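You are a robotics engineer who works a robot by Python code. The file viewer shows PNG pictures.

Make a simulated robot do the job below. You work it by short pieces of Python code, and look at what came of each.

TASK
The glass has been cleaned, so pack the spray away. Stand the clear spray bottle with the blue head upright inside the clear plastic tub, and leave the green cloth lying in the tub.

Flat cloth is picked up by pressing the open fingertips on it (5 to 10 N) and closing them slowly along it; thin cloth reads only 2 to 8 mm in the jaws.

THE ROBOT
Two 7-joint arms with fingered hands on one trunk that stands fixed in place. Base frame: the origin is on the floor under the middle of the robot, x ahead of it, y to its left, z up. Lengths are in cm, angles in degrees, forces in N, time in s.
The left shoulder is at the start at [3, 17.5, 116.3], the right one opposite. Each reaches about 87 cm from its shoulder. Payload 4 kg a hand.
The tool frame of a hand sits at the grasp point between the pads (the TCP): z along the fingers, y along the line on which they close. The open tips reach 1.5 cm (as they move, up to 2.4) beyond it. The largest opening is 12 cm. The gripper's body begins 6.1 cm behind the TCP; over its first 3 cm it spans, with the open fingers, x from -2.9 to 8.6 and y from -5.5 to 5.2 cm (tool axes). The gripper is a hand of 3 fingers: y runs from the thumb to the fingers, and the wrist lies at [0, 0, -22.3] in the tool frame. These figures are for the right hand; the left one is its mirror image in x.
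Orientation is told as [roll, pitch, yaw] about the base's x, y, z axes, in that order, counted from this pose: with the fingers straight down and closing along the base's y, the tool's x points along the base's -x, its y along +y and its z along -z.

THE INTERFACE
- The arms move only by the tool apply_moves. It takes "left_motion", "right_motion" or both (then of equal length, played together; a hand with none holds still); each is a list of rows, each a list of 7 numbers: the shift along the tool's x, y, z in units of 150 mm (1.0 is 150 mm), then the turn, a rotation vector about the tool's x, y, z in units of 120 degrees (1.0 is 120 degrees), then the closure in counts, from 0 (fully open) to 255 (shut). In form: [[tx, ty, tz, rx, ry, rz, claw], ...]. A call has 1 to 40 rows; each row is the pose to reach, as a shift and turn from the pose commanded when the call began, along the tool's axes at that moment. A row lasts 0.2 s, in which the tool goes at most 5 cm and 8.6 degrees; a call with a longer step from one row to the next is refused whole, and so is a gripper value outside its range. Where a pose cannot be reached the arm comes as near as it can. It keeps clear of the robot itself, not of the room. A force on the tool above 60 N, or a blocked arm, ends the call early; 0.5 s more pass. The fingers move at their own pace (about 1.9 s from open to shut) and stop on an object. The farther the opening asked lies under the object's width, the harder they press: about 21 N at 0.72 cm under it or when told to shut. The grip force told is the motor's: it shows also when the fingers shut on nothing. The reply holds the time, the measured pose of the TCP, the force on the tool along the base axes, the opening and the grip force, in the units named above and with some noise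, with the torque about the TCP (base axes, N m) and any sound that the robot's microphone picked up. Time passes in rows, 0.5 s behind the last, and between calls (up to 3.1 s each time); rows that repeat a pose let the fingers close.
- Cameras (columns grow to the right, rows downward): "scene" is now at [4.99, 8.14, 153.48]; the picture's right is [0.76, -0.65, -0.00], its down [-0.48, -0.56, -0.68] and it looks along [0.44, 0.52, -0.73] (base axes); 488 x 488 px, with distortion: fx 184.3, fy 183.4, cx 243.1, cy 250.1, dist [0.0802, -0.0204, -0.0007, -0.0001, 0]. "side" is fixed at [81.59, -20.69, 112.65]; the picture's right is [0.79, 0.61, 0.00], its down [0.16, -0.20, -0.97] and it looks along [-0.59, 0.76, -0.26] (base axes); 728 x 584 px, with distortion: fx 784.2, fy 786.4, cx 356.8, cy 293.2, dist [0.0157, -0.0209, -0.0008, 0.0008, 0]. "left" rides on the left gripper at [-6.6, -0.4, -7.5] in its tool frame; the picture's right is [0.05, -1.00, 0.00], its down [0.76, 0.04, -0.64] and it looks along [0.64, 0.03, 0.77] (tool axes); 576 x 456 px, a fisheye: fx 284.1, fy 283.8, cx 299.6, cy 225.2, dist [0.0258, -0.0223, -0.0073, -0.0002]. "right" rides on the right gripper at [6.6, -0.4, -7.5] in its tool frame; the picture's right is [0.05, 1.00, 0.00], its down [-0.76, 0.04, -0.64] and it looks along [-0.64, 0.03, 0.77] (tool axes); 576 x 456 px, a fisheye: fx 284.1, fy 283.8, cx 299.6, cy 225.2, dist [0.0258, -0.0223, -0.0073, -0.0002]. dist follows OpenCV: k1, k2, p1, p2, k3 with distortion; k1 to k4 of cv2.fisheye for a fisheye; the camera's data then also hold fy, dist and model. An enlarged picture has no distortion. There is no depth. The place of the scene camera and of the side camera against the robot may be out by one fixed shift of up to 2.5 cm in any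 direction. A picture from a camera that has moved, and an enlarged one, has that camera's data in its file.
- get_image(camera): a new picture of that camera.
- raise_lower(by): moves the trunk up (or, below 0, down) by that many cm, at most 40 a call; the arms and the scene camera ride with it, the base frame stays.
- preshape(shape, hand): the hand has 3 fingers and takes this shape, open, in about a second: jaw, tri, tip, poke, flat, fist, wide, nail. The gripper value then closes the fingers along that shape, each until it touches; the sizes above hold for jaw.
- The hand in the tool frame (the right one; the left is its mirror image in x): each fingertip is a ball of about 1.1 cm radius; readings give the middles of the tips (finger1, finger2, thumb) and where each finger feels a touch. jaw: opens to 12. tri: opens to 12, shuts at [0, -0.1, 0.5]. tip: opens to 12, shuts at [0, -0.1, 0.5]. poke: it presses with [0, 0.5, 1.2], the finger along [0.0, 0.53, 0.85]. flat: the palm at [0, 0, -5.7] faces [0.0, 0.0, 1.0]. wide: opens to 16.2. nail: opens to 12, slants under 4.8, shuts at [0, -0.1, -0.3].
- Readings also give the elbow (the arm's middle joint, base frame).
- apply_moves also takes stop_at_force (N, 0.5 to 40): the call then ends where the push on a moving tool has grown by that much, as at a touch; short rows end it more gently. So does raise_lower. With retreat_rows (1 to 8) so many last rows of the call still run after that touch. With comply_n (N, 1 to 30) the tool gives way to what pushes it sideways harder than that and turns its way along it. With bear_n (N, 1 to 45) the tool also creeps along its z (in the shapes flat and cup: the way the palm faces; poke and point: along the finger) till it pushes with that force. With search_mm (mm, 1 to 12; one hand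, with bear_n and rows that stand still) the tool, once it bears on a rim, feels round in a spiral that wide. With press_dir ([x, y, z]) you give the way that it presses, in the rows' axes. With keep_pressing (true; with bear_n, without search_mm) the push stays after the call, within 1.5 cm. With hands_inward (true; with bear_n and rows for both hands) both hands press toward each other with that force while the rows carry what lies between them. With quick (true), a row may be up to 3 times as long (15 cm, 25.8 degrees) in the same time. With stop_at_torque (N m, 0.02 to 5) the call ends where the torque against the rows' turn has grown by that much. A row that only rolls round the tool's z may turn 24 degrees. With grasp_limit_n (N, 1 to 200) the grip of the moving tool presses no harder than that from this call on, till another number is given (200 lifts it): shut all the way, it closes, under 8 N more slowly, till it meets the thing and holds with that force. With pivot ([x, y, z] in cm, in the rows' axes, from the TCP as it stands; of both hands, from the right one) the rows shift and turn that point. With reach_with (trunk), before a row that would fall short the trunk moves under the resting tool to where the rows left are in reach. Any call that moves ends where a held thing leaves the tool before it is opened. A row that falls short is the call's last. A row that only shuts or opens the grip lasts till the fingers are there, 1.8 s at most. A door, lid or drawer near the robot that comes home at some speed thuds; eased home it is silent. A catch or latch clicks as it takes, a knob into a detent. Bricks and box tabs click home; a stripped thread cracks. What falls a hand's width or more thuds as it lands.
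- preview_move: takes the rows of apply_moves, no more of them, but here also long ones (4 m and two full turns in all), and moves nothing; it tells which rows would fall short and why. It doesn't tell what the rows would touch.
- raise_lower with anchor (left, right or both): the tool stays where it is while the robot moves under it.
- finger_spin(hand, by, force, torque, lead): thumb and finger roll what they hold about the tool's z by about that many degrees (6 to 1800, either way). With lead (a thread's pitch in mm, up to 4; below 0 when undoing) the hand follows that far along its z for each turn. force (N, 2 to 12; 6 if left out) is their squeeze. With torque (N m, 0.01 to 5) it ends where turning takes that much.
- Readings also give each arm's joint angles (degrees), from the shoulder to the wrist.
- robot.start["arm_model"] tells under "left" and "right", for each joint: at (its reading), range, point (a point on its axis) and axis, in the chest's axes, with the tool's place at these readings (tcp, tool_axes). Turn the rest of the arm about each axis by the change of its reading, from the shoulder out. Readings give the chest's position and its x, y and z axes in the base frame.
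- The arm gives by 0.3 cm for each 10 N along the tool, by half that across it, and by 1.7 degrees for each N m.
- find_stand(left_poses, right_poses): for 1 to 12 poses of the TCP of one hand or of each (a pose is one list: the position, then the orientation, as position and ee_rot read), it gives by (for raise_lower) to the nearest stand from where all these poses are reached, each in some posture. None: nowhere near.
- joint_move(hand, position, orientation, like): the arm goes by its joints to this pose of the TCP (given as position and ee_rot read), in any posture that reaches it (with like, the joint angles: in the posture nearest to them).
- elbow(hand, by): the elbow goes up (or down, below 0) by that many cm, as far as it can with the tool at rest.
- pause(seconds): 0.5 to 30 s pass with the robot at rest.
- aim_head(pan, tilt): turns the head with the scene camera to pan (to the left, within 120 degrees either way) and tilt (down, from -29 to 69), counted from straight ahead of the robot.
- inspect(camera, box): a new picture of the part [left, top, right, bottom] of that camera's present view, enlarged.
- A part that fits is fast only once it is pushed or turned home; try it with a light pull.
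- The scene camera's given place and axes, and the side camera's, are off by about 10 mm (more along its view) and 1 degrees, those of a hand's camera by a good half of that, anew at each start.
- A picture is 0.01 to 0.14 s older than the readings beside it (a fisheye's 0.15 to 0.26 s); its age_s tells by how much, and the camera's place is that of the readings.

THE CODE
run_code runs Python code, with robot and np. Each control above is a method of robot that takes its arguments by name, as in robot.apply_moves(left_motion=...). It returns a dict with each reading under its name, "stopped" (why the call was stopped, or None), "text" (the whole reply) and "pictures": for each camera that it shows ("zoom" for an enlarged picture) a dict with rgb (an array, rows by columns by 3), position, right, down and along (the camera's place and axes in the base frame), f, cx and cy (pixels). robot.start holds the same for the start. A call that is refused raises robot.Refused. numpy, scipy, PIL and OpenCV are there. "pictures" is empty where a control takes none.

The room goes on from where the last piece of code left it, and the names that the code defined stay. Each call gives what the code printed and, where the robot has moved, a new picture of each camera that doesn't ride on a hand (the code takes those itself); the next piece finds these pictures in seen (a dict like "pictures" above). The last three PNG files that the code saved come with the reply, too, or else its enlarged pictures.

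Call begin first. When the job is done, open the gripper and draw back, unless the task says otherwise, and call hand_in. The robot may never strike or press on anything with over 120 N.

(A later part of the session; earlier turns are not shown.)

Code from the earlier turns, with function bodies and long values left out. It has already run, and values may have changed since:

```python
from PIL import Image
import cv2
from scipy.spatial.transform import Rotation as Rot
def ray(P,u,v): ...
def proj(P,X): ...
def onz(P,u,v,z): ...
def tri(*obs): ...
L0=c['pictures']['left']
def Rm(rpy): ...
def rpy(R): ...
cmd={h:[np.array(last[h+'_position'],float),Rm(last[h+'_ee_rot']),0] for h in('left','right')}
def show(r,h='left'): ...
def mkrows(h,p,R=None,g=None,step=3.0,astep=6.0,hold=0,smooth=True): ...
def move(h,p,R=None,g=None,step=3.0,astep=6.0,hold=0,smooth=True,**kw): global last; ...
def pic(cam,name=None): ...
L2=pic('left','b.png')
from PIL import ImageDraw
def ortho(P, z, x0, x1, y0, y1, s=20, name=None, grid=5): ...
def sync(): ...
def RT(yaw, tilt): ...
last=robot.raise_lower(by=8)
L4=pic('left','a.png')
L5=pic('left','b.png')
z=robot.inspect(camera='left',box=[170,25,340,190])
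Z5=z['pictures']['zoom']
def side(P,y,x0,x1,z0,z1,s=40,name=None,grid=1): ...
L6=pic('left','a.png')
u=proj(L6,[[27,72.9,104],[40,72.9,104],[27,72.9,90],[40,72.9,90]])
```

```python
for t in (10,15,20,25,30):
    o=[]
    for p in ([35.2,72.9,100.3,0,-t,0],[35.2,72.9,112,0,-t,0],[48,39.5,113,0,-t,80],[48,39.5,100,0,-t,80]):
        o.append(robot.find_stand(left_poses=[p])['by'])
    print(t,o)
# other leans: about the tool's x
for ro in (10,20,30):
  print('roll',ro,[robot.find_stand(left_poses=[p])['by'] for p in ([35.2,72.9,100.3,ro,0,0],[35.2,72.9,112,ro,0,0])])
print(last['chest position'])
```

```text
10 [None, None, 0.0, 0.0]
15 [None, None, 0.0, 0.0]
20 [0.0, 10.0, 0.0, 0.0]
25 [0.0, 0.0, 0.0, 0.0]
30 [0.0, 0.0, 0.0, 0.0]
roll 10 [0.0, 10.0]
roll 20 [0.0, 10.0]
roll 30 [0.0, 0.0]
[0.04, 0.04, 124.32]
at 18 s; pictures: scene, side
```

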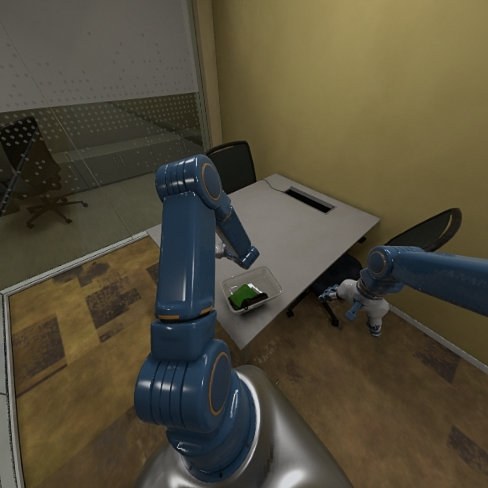

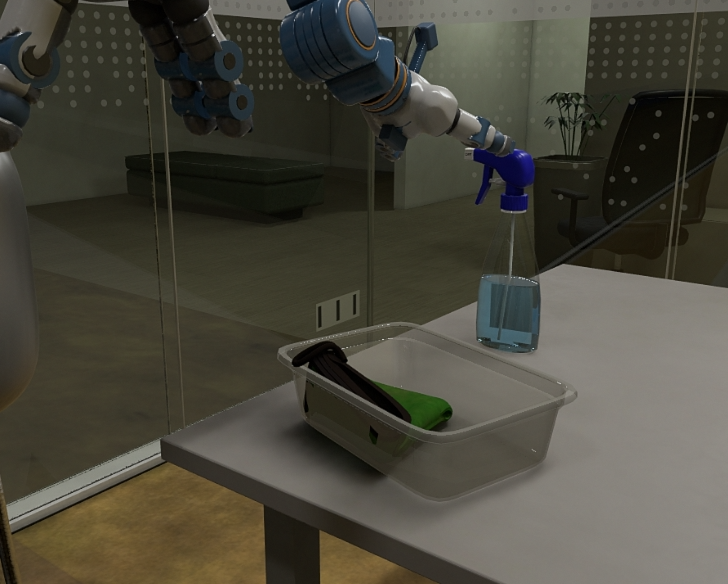

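```python
move('right',cmd['right'][0]+np.array([-5,-14,0]),hold=1)
move('left',[48,40,102],RT(70,35),hold=3); L7=pic('left','a.png')
z=robot.inspect(camera='left',box=[150,90,450,360]); Z7=z['pictures']['zoom']
ortho(Z7,75.2,34,60,26,52,s=30,name='b.png',grid=2); ortho(Z7,83,34,60,26,52,s=30,name='c.png',grid=2)
```

```text
t 19.7 stopped None pos [39.44, -8.37, 108.92] rot [0.0, -0.1, 0.0] F [0.4, -0.5, 0.3] T [0.0, 0.0, -0.02] w 12.03 g 0.1 q [-19.8, 28.1, -3.7, 120.4, -27.4, 40.7, -51.2] elb [20.84, -21.46, 152.45]
t 22.8 stopped None pos [48.04, 39.98, 102.0] rot [-0.4, -35.2, 70.4] F [0.9, -1.0, 0.8] T [0.02, -0.02, -0.02] w 11.98 g 0.1 q [30.1, 39.1, 18.7, 111.3, 81.3, -55.0, 41.4] elb [24.16, 35.92, 142.89]
at 23 s; pictures: scene, side, a.png, b.png, c.png
```

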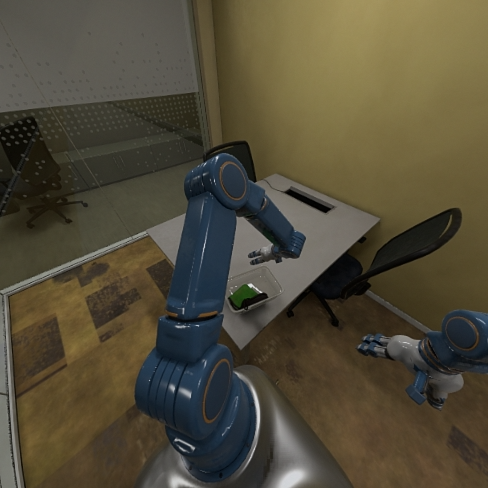

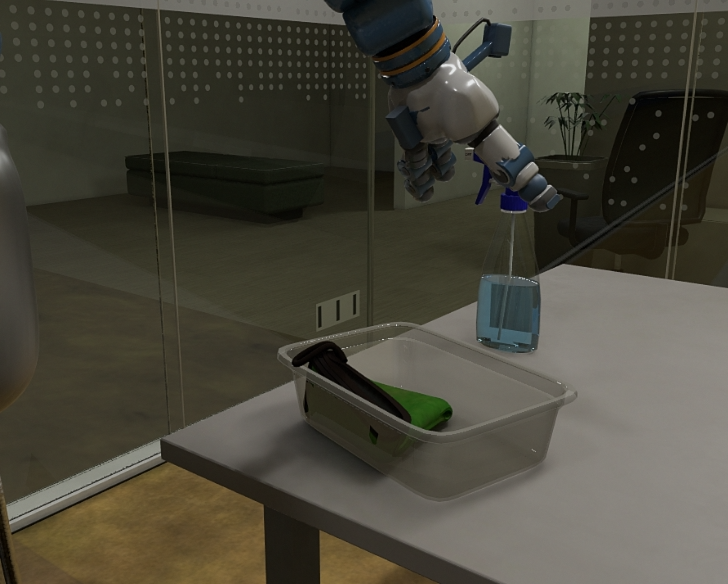

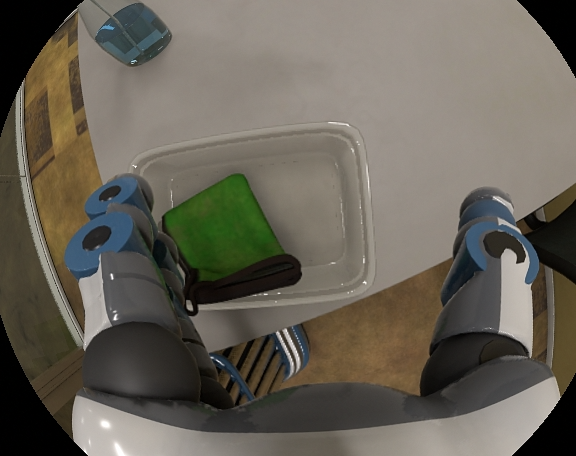

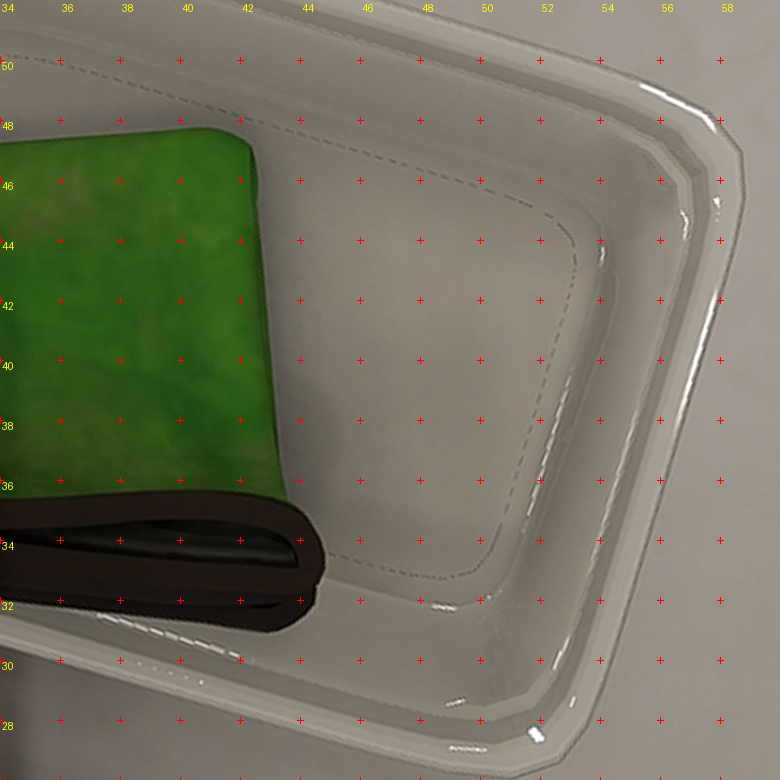

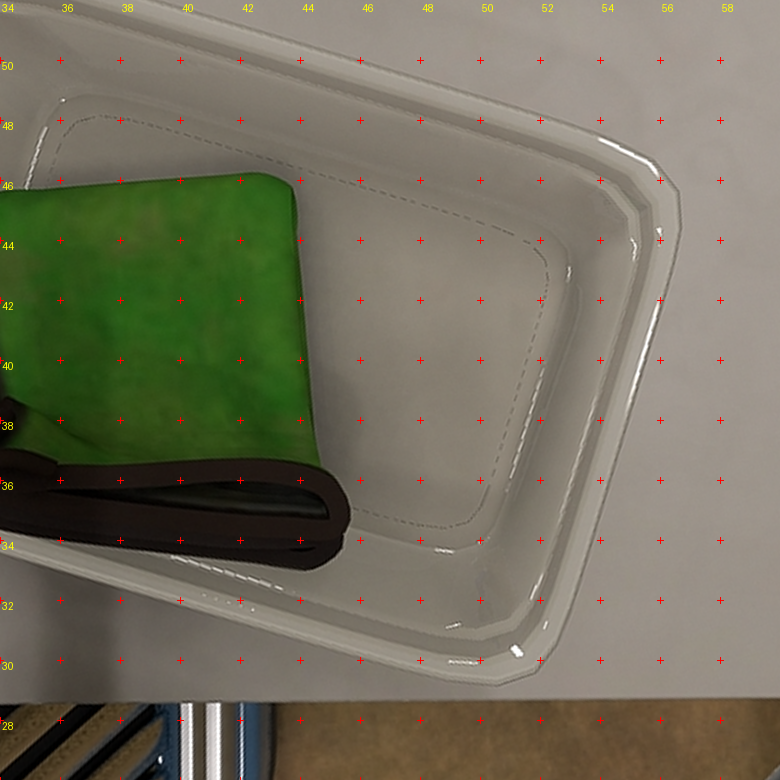

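```python
RG=Rm([6,-8,0])
move('left',[44,48,111],Rm([0,-15,30]),hold=0)
rows,_,_,_=mkrows('left',[35,72.5,110],RG); print(robot.preview_move(left_motion=rows)['text'])
move('left',[35,72.5,110],RG,hold=2); L8=pic('left','a.png')
for g in (190,110):
    r=move('left',cmd['left'][0],g=g,hold=3); print(r['left_fingertips'])
    if g==190:
        z=robot.inspect(camera='side',box=[430,10,600,220]); Image.fromarray(z['pictures']['zoom']['rgb']).save('b.png')
L9=pic('left','c.png')
```

```text
t 25.5 stopped None pos [43.78, 47.81, 110.87] rot [-0.3, -15.1, 30.3] F [0.4, -1.1, -0.2] T [-0.02, -0.02, -0.02] w 11.98 g 0.0 q [61.3, 22.9, 36.3, 102.4, 132.5, -41.5, -60.5] elb [12.52, 39.5, 147.58]
every row is in reach
left fingertips at the last pose, as now bent (base frame): [[36.3, 79.4, 110.5], [33.4, 79.4, 110.1], [35.0, 65.2, 109.0]]
t 28.8 stopped None pos [35.04, 72.52, 110.11] rot [5.6, -8.3, 0.1] F [0.0, -0.4, 0.1] T [0.0, 0.01, 0.01] w 11.98 g 0.0 q [77.8, 45.4, 44.7, 52.6, 136.7, -67.5, -132.3] elb [10.94, 48.06, 136.34]
t 31.8 stopped None pos [35.05, 72.5, 110.13] rot [5.7, -8.3, 0.1] F [0.4, 0.8, 0.7] T [0.01, -0.03, -0.04] w 2.98 g 0.1 q [77.8, 45.3, 44.6, 52.7, 136.7, -67.5, -132.2] elb [10.94, 48.06, 136.34]
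[[-1.44, 2.71, 0.52], [1.53, 2.57, 0.5], [-0.03, -2.75, 0.32]]
t 33.4 stopped None pos [35.05, 72.5, 110.13] rot [5.7, -8.3, 0.1] F [0.2, 0.3, 0.6] T [0.02, -0.02, 0.01] w 6.81 g 0.0 q [77.8, 45.3, 44.6, 52.7, 136.7, -67.5, -132.2] elb [10.94, 48.06, 136.34]
[[-1.51, 4.5, 0.54], [1.39, 4.55, 0.48], [0.03, -4.55, 0.4]]
at 33 s; pictures: scene, side, a.png, b.png, c.png
```

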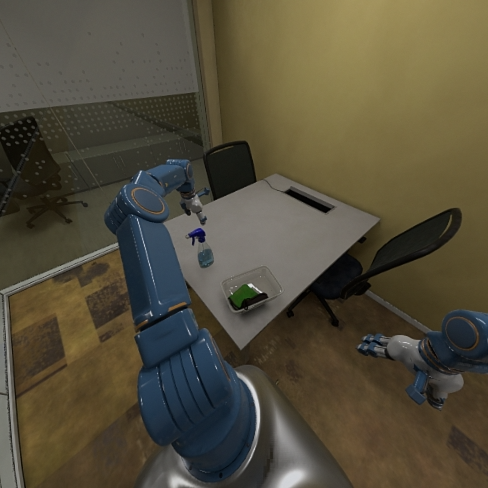

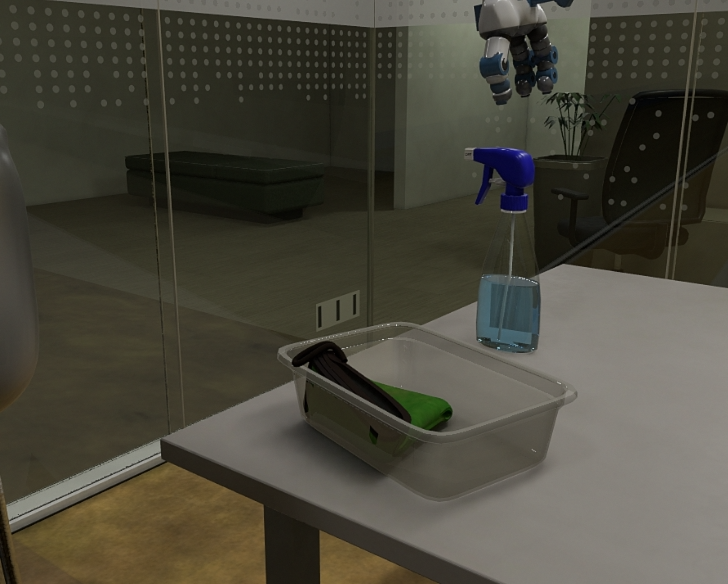

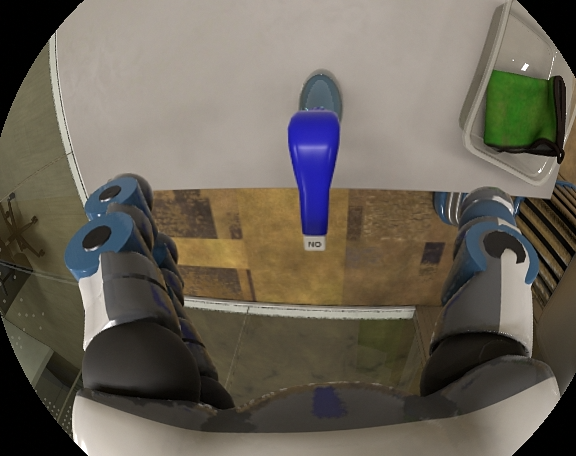

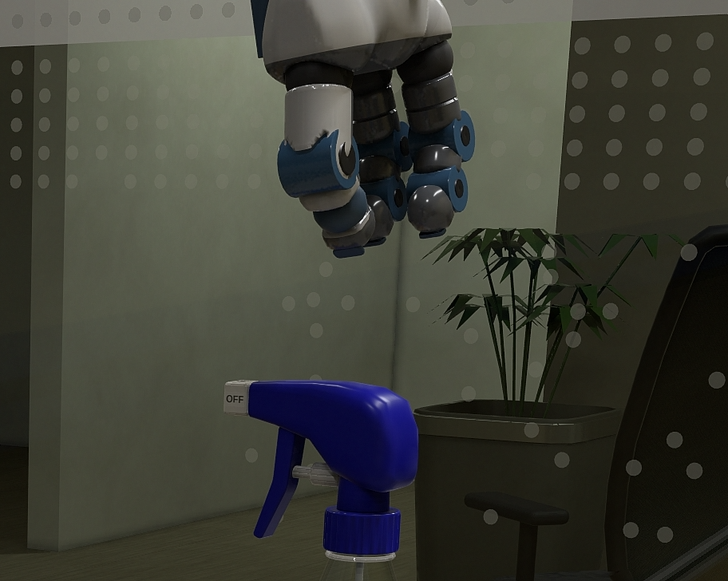

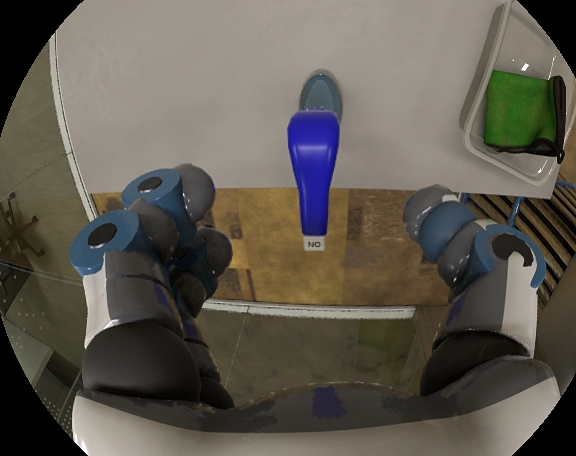

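```python
print('ON',tri((L4,228,172),(L5,194,103),(L8,314.5,244),(L6,218,44)))
ortho(L8,101,26,42,66,80,s=40,name='a.png',grid=1)
RG=Rm([3.5,-6,0])
rows,_,_,_=mkrows('left',[35.1,72.9,100.5],RG); print(robot.preview_move(left_motion=rows)['text'])
move('left',[34.8,72.8,105.5],RG,hold=3,step=1.5); L10=pic('left','b.png')
ortho(L10,101,26,42,66,80,s=40,name='c.png',grid=1)
```

```text
ON (array([ 28.86,  72.68, 102.24]), array([0.23, 0.12, 0.22, 0.1 ]))
every row is in reach
left fingertips at the last pose, as now bent (base frame): [[36.5, 77.2, 100.5], [33.5, 77.2, 100.2], [35.1, 68.2, 99.9]]
t 35.2 stopped None pos [34.94, 72.46, 105.51] rot [3.2, -6.3, 0.0] F [0.9, -0.2, 0.4] T [-0.01, 0.02, 0.0] w 6.82 g 0.2 q [76.0, 51.2, 43.3, 48.3, 135.2, -68.7, -133.7] elb [12.15, 48.42, 133.14]
at 35 s; pictures: scene, side, a.png, b.png, c.png
```

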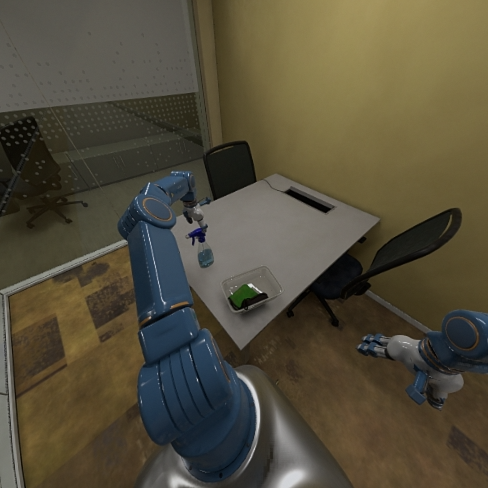

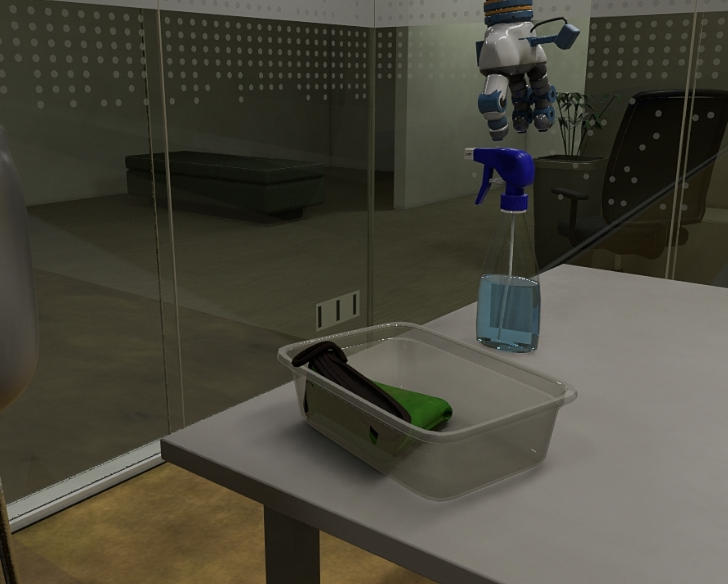

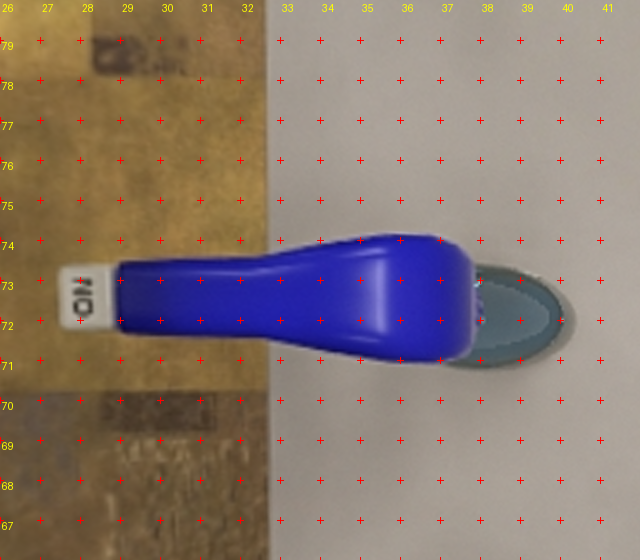

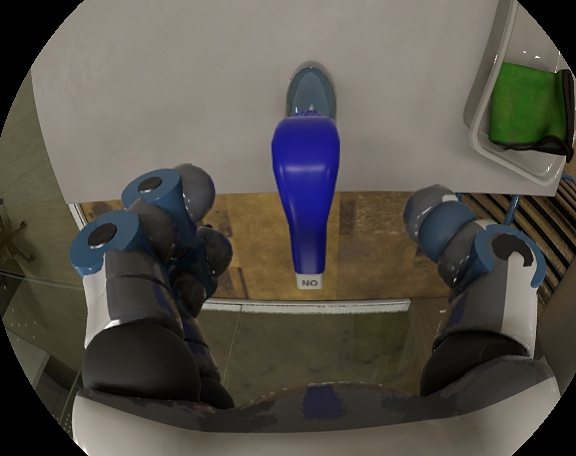

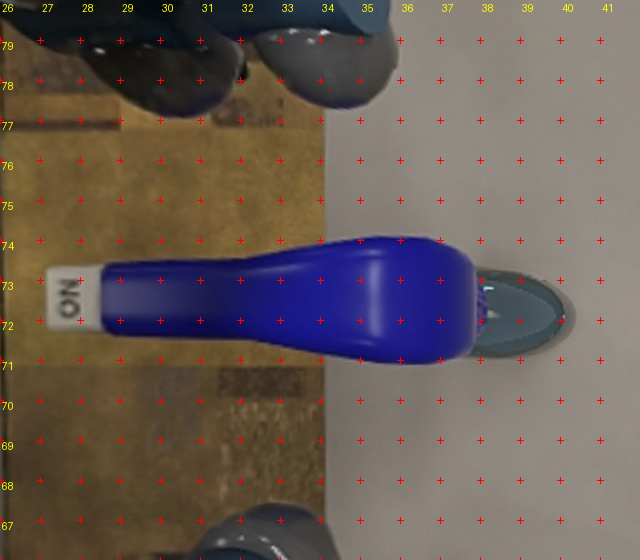

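```python
def tips(r,h='left'):
    return np.array(r[h+'_position'])+np.array(r[h+'_fingertips'])@Rm(r[h+'_ee_rot']).T
print(proj(L10,tips(last)))
r=move('left',[35.1,72.75,100.7],RG,hold=2,step=1.0,stop_at_force=4)
L11=pic('left'); im=Image.fromarray(L11['rgb']).resize((1152,912),Image.BICUBIC); D=ImageDraw.Draw(im)
T=tips(r); print(T)
for (u,v),X in zip(proj(L11,T),T):
    rad=2*284*np.arcsin(1.1/np.linalg.norm(X-L11['position'])); D.ellipse([2*u-rad,2*v-rad,2*u+rad,2*v+rad],outline=(255,0,0))
im.save('a.png')
z=robot.inspect(camera='side',box=[440,90,590,240]); Image.fromarray(z['pictures']['zoom']['rgb']).save('b.png')
```

```text
[[173.66 192.03]
 [194.17 250.74]
 [422.12 217.34]]
t 37.9 stopped None pos [35.04, 72.54, 100.8] rot [3.2, -6.2, 0.0] F [-0.5, 0.3, -0.3] T [0.0, 0.02, 0.04] w 6.82 g 0.1 q [75.9, 55.8, 42.5, 47.9, 133.3, -64.8, -133.3] elb [12.41, 49.14, 130.59]
[[ 36.57  77.06 100.68]
 [ 33.68  77.11 100.43]
 [ 35.08  68.02 100.15]]
at 38 s; pictures: scene, side, a.png, b.png
```

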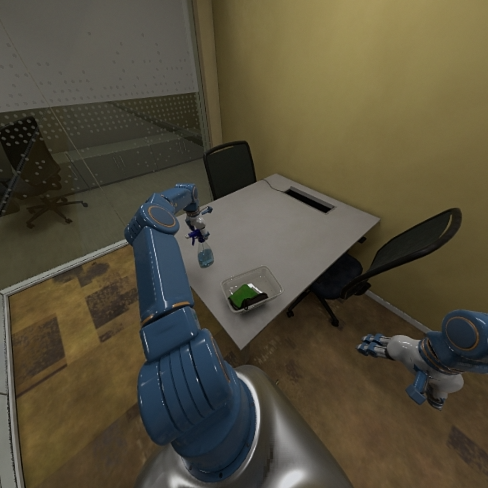

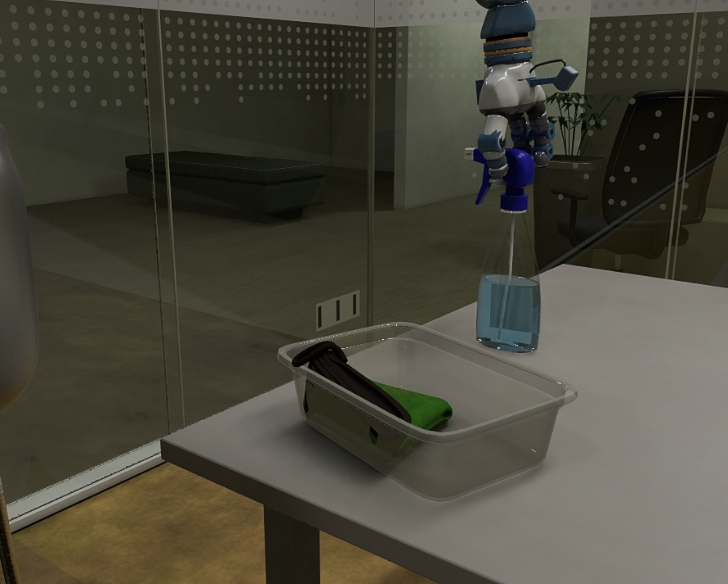

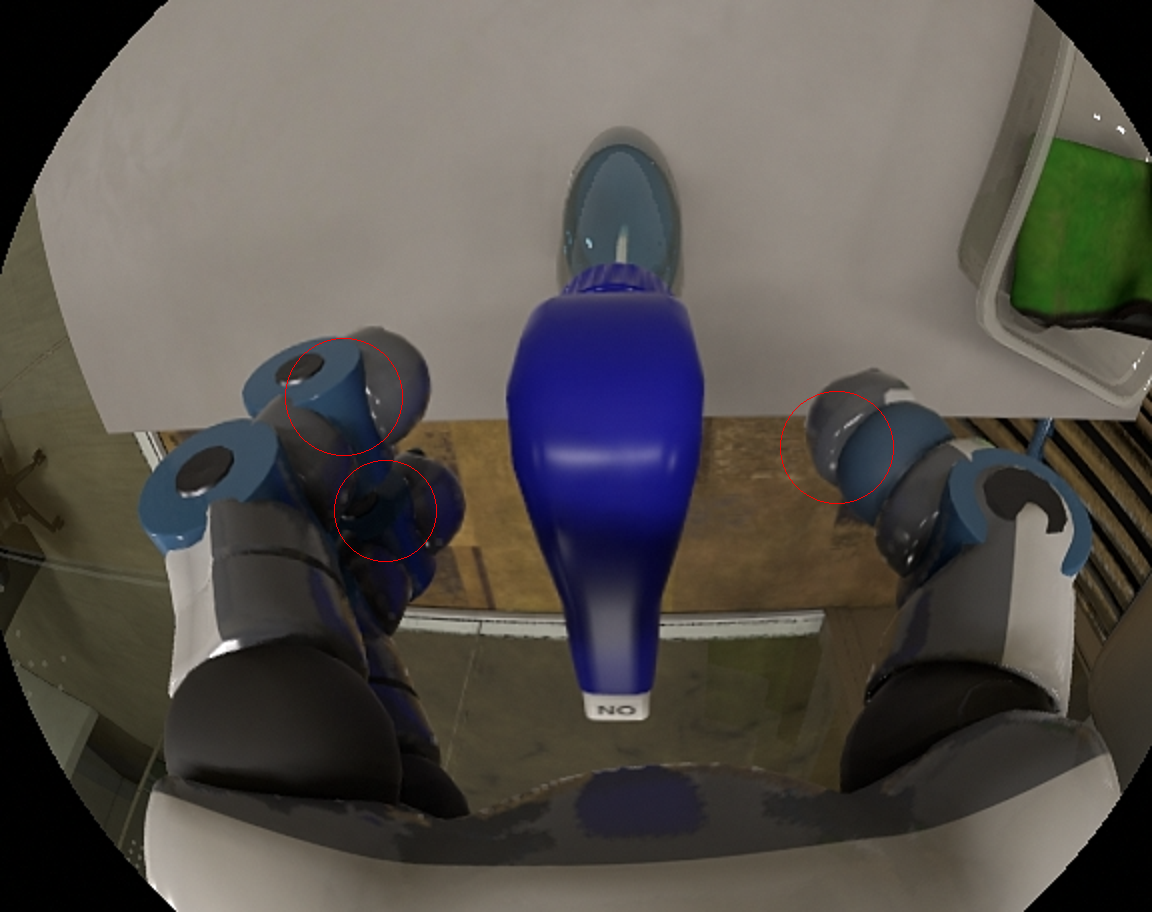

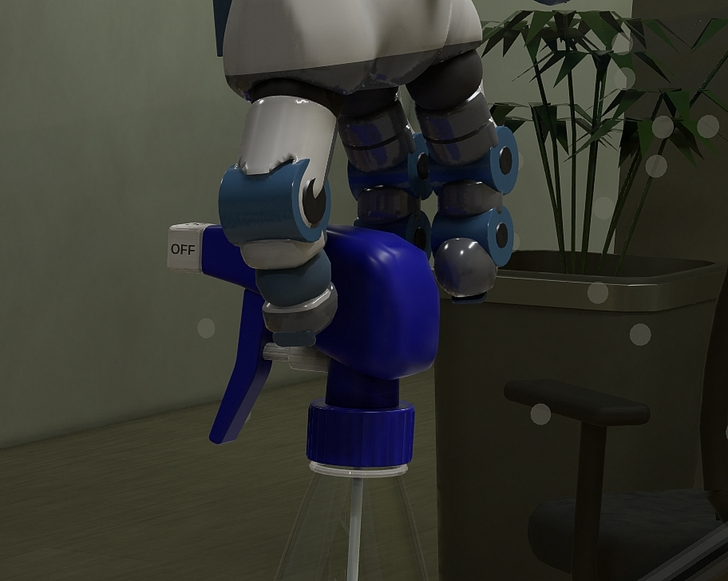

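```python
r=move('left',[35.1,73.1,100.5],RG,hold=2,step=1.0)
rows=[[0,0,0,0,0,0,g] for g in list(range(120,256,9))+[255]*4]
r=robot.apply_moves(left_motion=rows); last=r; cmd['left'][2]=255
print(r['text'])
L12=pic('left','a.png')
z=robot.inspect(camera='side',box=[440,90,590,240]); Image.fromarray(z['pictures']['zoom']['rgb']).save('b.png')
```

```text
t 38.6 stopped None pos [34.91, 72.78, 100.51] rot [3.2, -6.3, 0.0] F [0.6, -0.3, 0.6] T [-0.03, 0.01, -0.05] w 6.82 g 0.0 q [75.6, 56.6, 42.5, 46.4, 133.3, -65.2, -134.0] elb [12.71, 49.07, 130.13]
clock: 45.0
left_position: [34.99, 72.94, 100.45]
left_ee_rot: [3.2, -6.2, 0.0]
left_ft_force: [0.1, 0.8, 0.0]
left_mean force: [-0.16, 0.04, 0.06]
left_torque: [-0.02, 0.01, -0.01]
left_width: 2.8
left_grasp_force: 21.3
left_shape: jaw
left_fingertips: [[-1.48, 2.54, 0.4], [1.55, 2.11, 0.32], [-0.05, -2.25, 0.21]]
left_touch: [[-1.37, 1.74, 0.4], [1.44, 1.32, 0.3], [-0.25, -1.37, 0.37]]
left_joint angles: [75.7, 56.5, 42.4, 46.8, 133.2, -64.9, -133.9]
left_elbow: [12.63, 49.33, 129.87]
right_position: [39.46, -8.35, 108.91]
right_ee_rot: [0.0, -0.1, 0.0]
right_ft_force: [-0.6, -0.1, 0.0]
right_mean force: [0.01, -0.07, -0.01]
right_torque: [0.02, 0.0, -0.02]
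right_width: 12.03
right_grasp_force: 0.1
right_shape: jaw
right_fingertips: [[1.5, 7.0, 0.48], [-1.46, 7.06, 0.55], [0.0, -7.29, 0.25]]
right_joint angles: [-19.8, 28.1, -3.7, 120.4, -27.3, 40.8, -51.2]
right_elbow: [20.84, -21.46, 152.45]
left joints allow a turn about the tool's z of: [40.0, -310.0]
trunk travel left (down, up): [-30.5, 23.5]
chest position: [0.05, 0.01, 124.22]
chest axes: [[1.0, 0.0, -0.0005], [0.0, 1.0, -0.0004], [0.0005, 0.0004, 1.0]]
head pan, tilt: [49.5, 47.1]
at 45 s; pictures: scene, side, a.png, b.png
```

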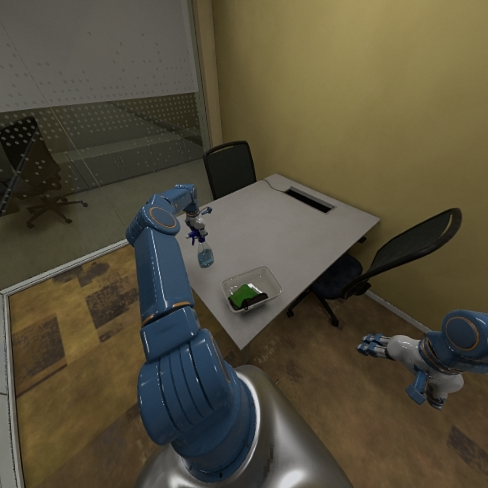

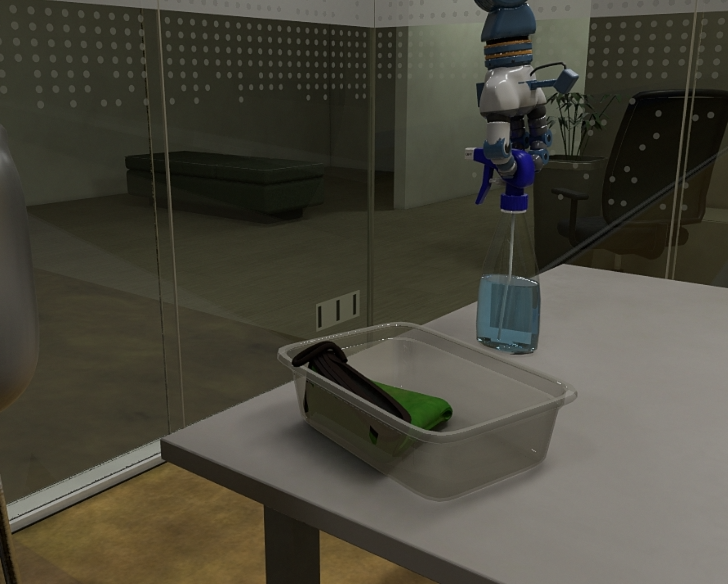

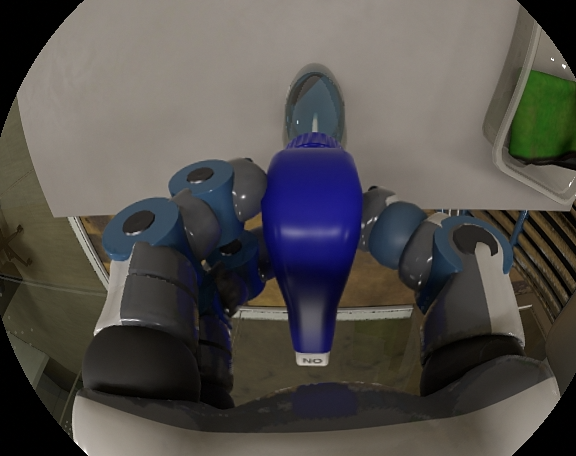

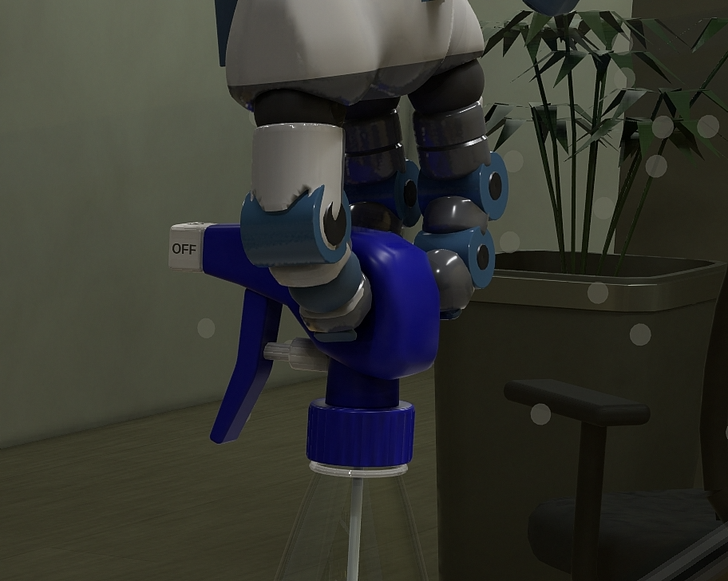

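```python
PG=np.array(last['left_position']); RGm=Rm(last['left_ee_rot'])
r=move('left',cmd['left'][0]+[0,0,3],hold=4,step=0.7); print(r.get('left_mean force'),r.get('left_touch'))
L13=pic('left','a.png')
z=robot.inspect(camera='side',box=[400,100,620,370]); Image.fromarray(z['pictures']['zoom']['rgb']).save('b.png')
```

```text
t 47.2 stopped None pos [34.96, 72.81, 103.56] rot [3.2, -6.2, 0.0] F [-1.3, -0.3, -4.4] T [-0.01, 0.0, -0.03] w 2.79 g 21.2 q [75.6, 54.0, 43.5, 46.3, 133.9, -68.0, -134.1] elb [12.51, 48.9, 131.39]
[0.02, 0.09, -4.03] [[-1.44, 1.63, 0.32], [1.38, 1.28, 0.3], [-0.22, -1.43, 0.29]]
at 47 s; pictures: scene, side, a.png, b.png
```

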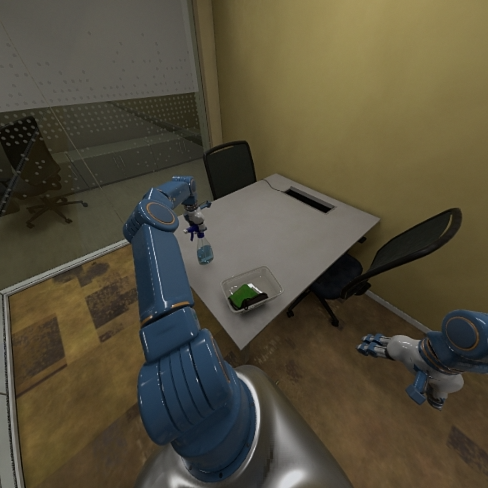

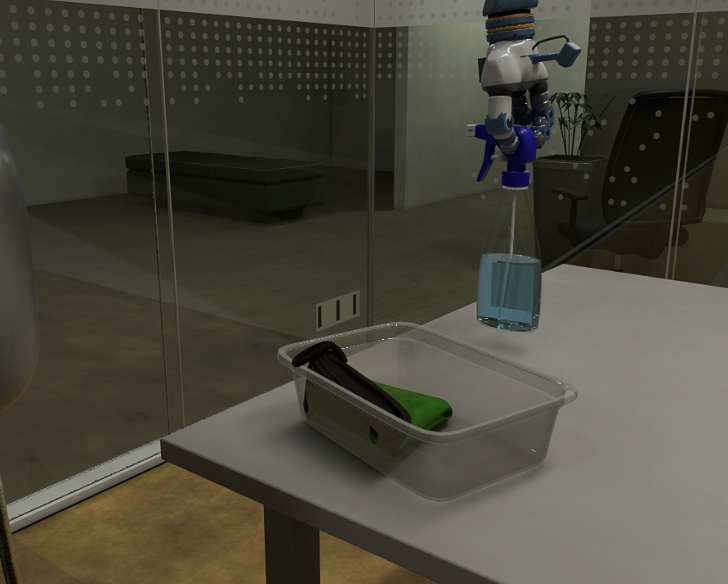

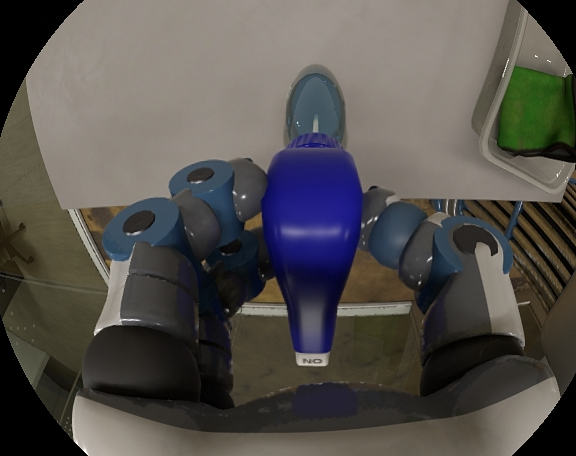

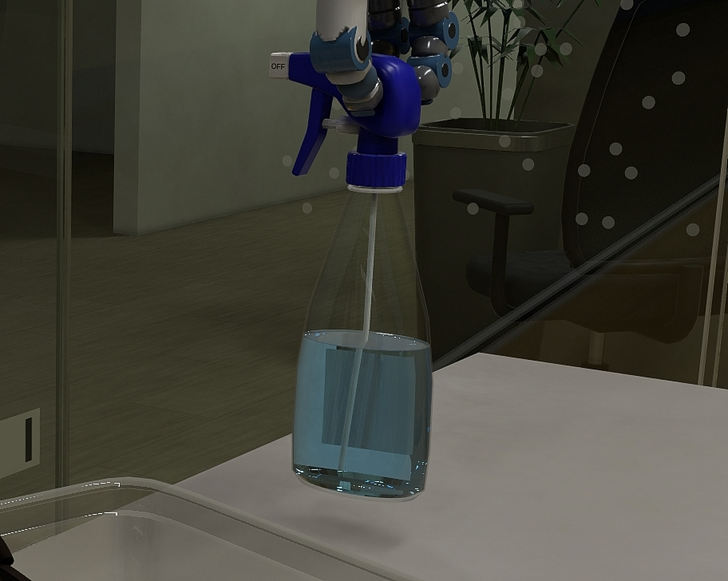

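```python
r=move('left',[35.5,69,114],hold=2,step=1.5)
RP=Rot.from_euler('z',80,degrees=True).as_matrix()@RG
print(rpy(RP))
rows,_,_,_=mkrows('left',[48.2,39.9,114],RP,step=2.0,astep=4.5); print(len(rows))
p0,Rc,_=cmd['left']
extra=[[*(Rc.T@(np.array([48.2,39.9,z])-p0)/15),*rows[-1][3:]] for z in (110,106,103,100.5)]
print(robot.preview_move(left_motion=rows+[[float(x) for x in e] for e in extra])['text'])
```

```text
t 50.3 stopped None pos [35.26, 68.85, 114.0] rot [3.2, -6.2, 0.0] F [0.6, 0.5, -4.5] T [0.01, 0.01, -0.01] w 2.8 g 20.9 q [78.5, 39.8, 47.7, 58.3, 137.4, -72.5, -128.4] elb [9.98, 46.35, 139.35]
[ 3.5 -6.  80. ]
27
every row is in reach
left fingertips at the last pose, as now bent (base frame): [[45.9, 41.7, 100.5], [45.8, 38.7, 100.3], [50.4, 39.4, 100.3]]
at 51 s; pictures: scene, side
```

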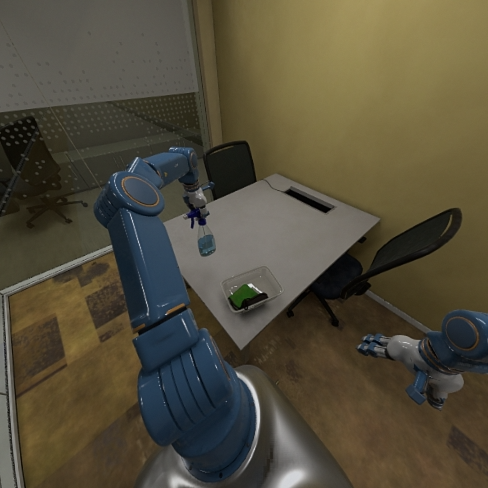

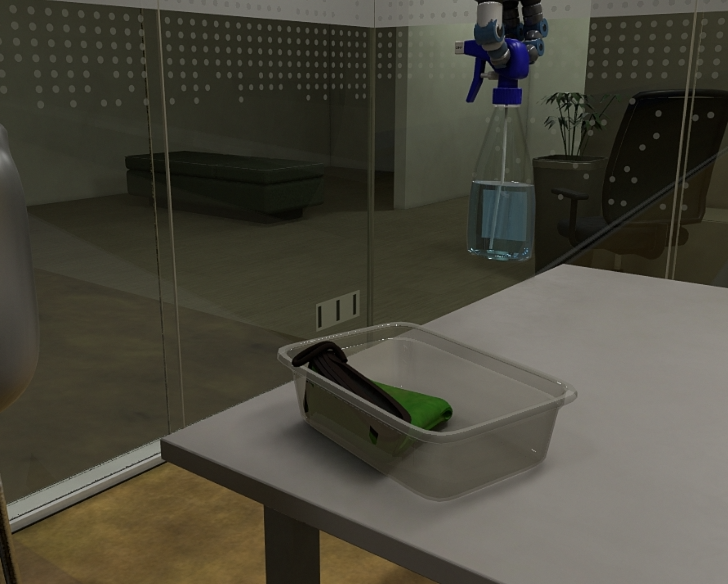

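```python
r=move('left',[48.0,39.9,114],RP,step=1.6,astep=3.6,hold=4); print(r.get('left_mean force'),r.get('left_touch'))
L14=pic('left','a.png')
z=robot.inspect(camera='scene',box=[200,190,320,320]); Image.fromarray(z['pictures']['zoom']['rgb']).save('b.png')
```

```text
t 58.4 stopped None pos [47.98, 39.74, 114.09] rot [3.4, -6.1, 79.9] F [0.3, -0.5, -4.8] T [0.01, 0.02, -0.05] w 2.67 g 20.8 q [38.5, 30.5, 30.2, 87.4, 135.1, -69.0, -3.7] elb [19.28, 37.14, 146.04]
[-0.04, 0.2, -4.01] [[-1.56, 1.73, 0.45], [1.41, 1.33, 0.28], [-0.25, -1.43, 0.29]]
at 58 s; pictures: scene, side, a.png, b.png
```

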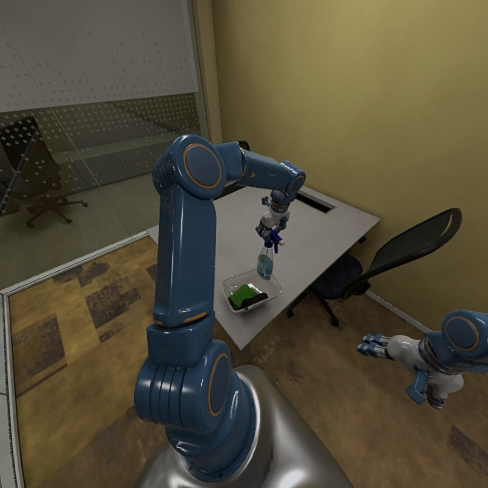

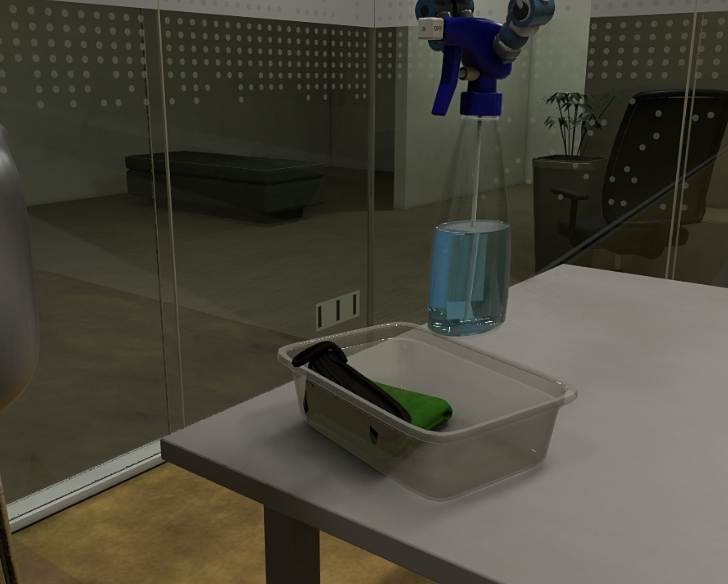

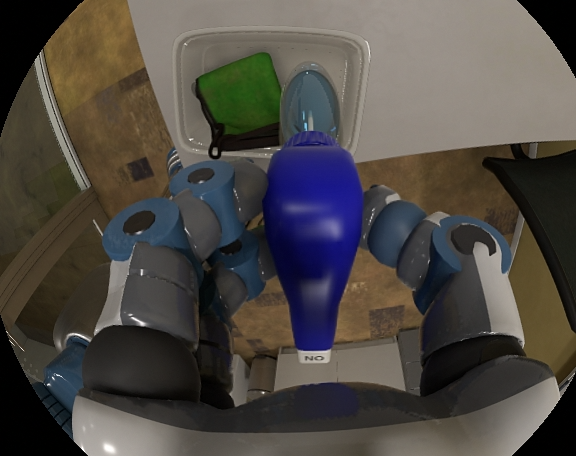

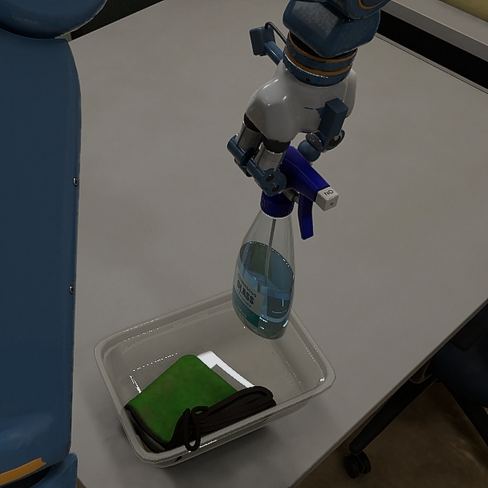

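```python
r=move('left',[48.3,40.1,104],RP,step=1.0,hold=3,stop_at_force=2.5); print(r.get('left_mean force'),r.get('left_touch'))
z=robot.inspect(camera='left',box=[200,5,420,180]); Z15=z['pictures']['zoom']; Image.fromarray(Z15['rgb']).save('a.png')
z=robot.inspect(camera='scene',box=[200,200,320,320]); Image.fromarray(z['pictures']['zoom']['rgb']).save('b.png')
z=robot.inspect(camera='side',box=[260,260,620,530]); Image.fromarray(z['pictures']['zoom']['rgb']).save('c.png')
```

```text
t 63.6 stopped None pos [48.29, 40.04, 104.3] rot [3.4, -6.1, 79.9] F [-1.2, -0.5, -4.0] T [-0.02, 0.0, -0.04] w 2.65 g 20.6 q [39.0, 39.2, 25.8, 90.2, 128.6, -58.4, 1.4] elb [22.27, 38.5, 141.8]
[-0.14, -0.13, -3.69] [[-1.53, 1.73, 0.44], [1.41, 1.31, 0.38], [-0.19, -1.41, 0.31]]
at 64 s; pictures: scene, side, a.png, b.png, c.png
```

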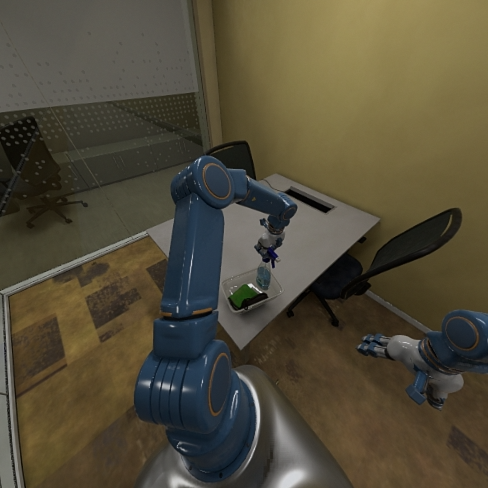

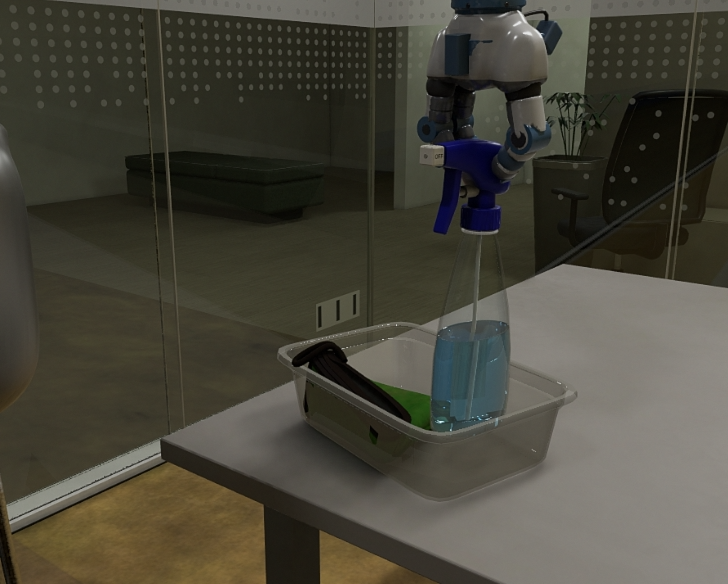

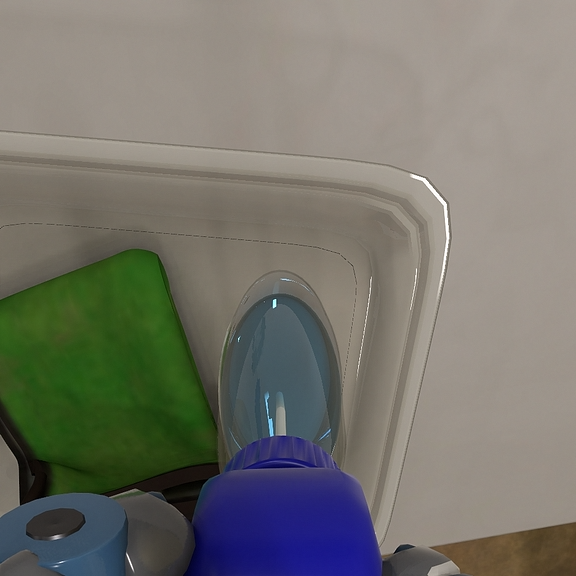

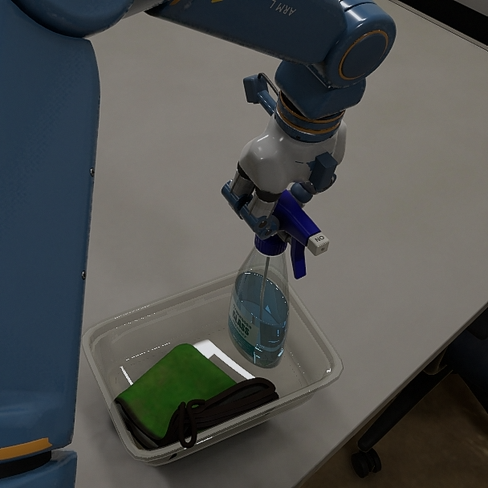

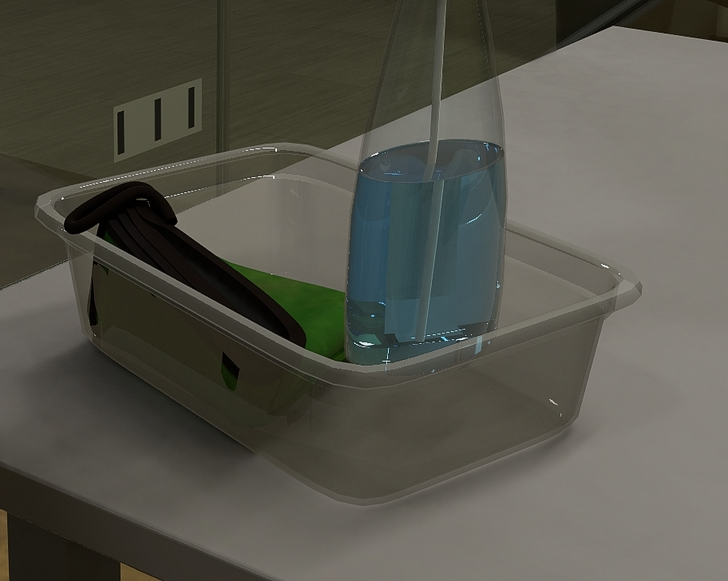

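```python
r=move('left',[48.3,40.1,101.5],RP,step=0.6,hold=1,stop_at_force=2.5)
if not r['stopped']:
    r=move('left',[48.3,40.1,99.9],RP,step=0.1,smooth=False,stop_at_force=3.0)
r=robot.pause(seconds=1); last=r; show(r); print(r.get('left_mean force'),r.get('left_touch'))
z=robot.inspect(camera='left',box=[200,5,420,180]); Z16=z['pictures']['zoom']; Image.fromarray(Z16['rgb']).save('a.png')
z=robot.inspect(camera='side',box=[260,260,620,530]); Image.fromarray(z['pictures']['zoom']['rgb']).save('c.png')
```

```text
t 65.4 stopped None pos [48.38, 39.9, 101.69] rot [3.4, -6.1, 79.8] F [-0.4, 0.3, -3.7] T [-0.01, 0.0, 0.03] w 2.65 g 20.1 q [38.8, 42.0, 24.5, 90.2, 126.7, -56.0, 2.9] elb [23.16, 38.76, 140.43]
DEVIATION clock: 68.1
left_position: [48.21, 39.87, 100.86]
left_ee_rot: [3.4, -6.1, 79.9]
left_ft_force: [-0.1, 0.1, -3.7]
left_torque: [-0.02, -0.01, 0.0]
left_width: 2.66
left_grasp_force: 21.1
left_shape: jaw
left_fingertips: [[-1.48, 2.54, 0.4], [1.55, 2.11, 0.32], [0.07, -2.33, 0.31]]
left_touch: [[-1.45, 1.71, 0.38], [1.39, 1.33, 0.31], [-0.18, -1.48, 0.3]]
left_joint angles: [38.8, 42.5, 24.1, 90.7, 126.1, -55.0, 3.6]
left_elbow: [23.36, 38.82, 140.4]
right_position: [39.47, -8.38, 108.9]
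right_ee_rot: [0.0, 0.0, 0.0]
right_ft_force: [-0.4, 0.5, 0.0]
right_torque: [-0.02, 0.0, 0.0]
right_width: 12.03
right_grasp_force: 0.1
right_shape: jaw
right_fingertips: [[1.5, 7.0, 0.48], [-1.46, 7.06, 0.55], [0.0, -7.29, 0.25]]
right_joint angles: [-19.8, 28.1, -3.7, 120.4, -27.3, 40.8, -51.2]
right_elbow: [20.84, -21.46, 152.45]
left joints allow a turn about the tool's z of: [180.0, -190.0]
trunk travel left (down, up): [-30.5, 23.5]
chest position: [0.05, -0.01, 124.22]
chest axes: [[1.0, 0.0, -0.0005], [0.0, 1.0, -0.0002], [0.0005, 0.0002, 1.0]]
head pan, tilt: [49.5, 47.1]
stopped in row 11 (left hand): the force on the tool changed by as much as was asked; the commanded pose now lies on the row's line, as far along as the tool got
t 68.1 stopped stopped in row 11 (left hand): the force on the tool changed by as much as was asked; the commanded pose now lies on the row's line, as far along as the tool got pos [48.21, 39.87, 100.86] rot [3.4, -6.1, 79.9] F [-0.1, 0.1, -3.7] T [-0.02, -0.01, 0.0] w 2.66 g 21.1 q [38.8, 42.5, 24.1, 90.7, 126.1, -55.0, 3.6] elb [23.36, 38.82, 140.4]
t 69.1 stopped None pos [48.22, 39.89, 100.86] rot [3.4, -6.1, 79.9] F [0.7, 0.7, -4.3] T [-0.03, -0.04, -0.03] w 2.66 g 20.6 q [38.9, 42.5, 24.1, 90.7, 126.1, -55.0, 3.5] elb [23.36, 38.82, 140.4]
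[-0.26, -0.05, -3.56] [[-1.54, 1.72, 0.35], [1.4, 1.31, 0.31], [-0.22, -1.47, 0.3]]
at 69 s; pictures: scene, side, a.png, c.png
```

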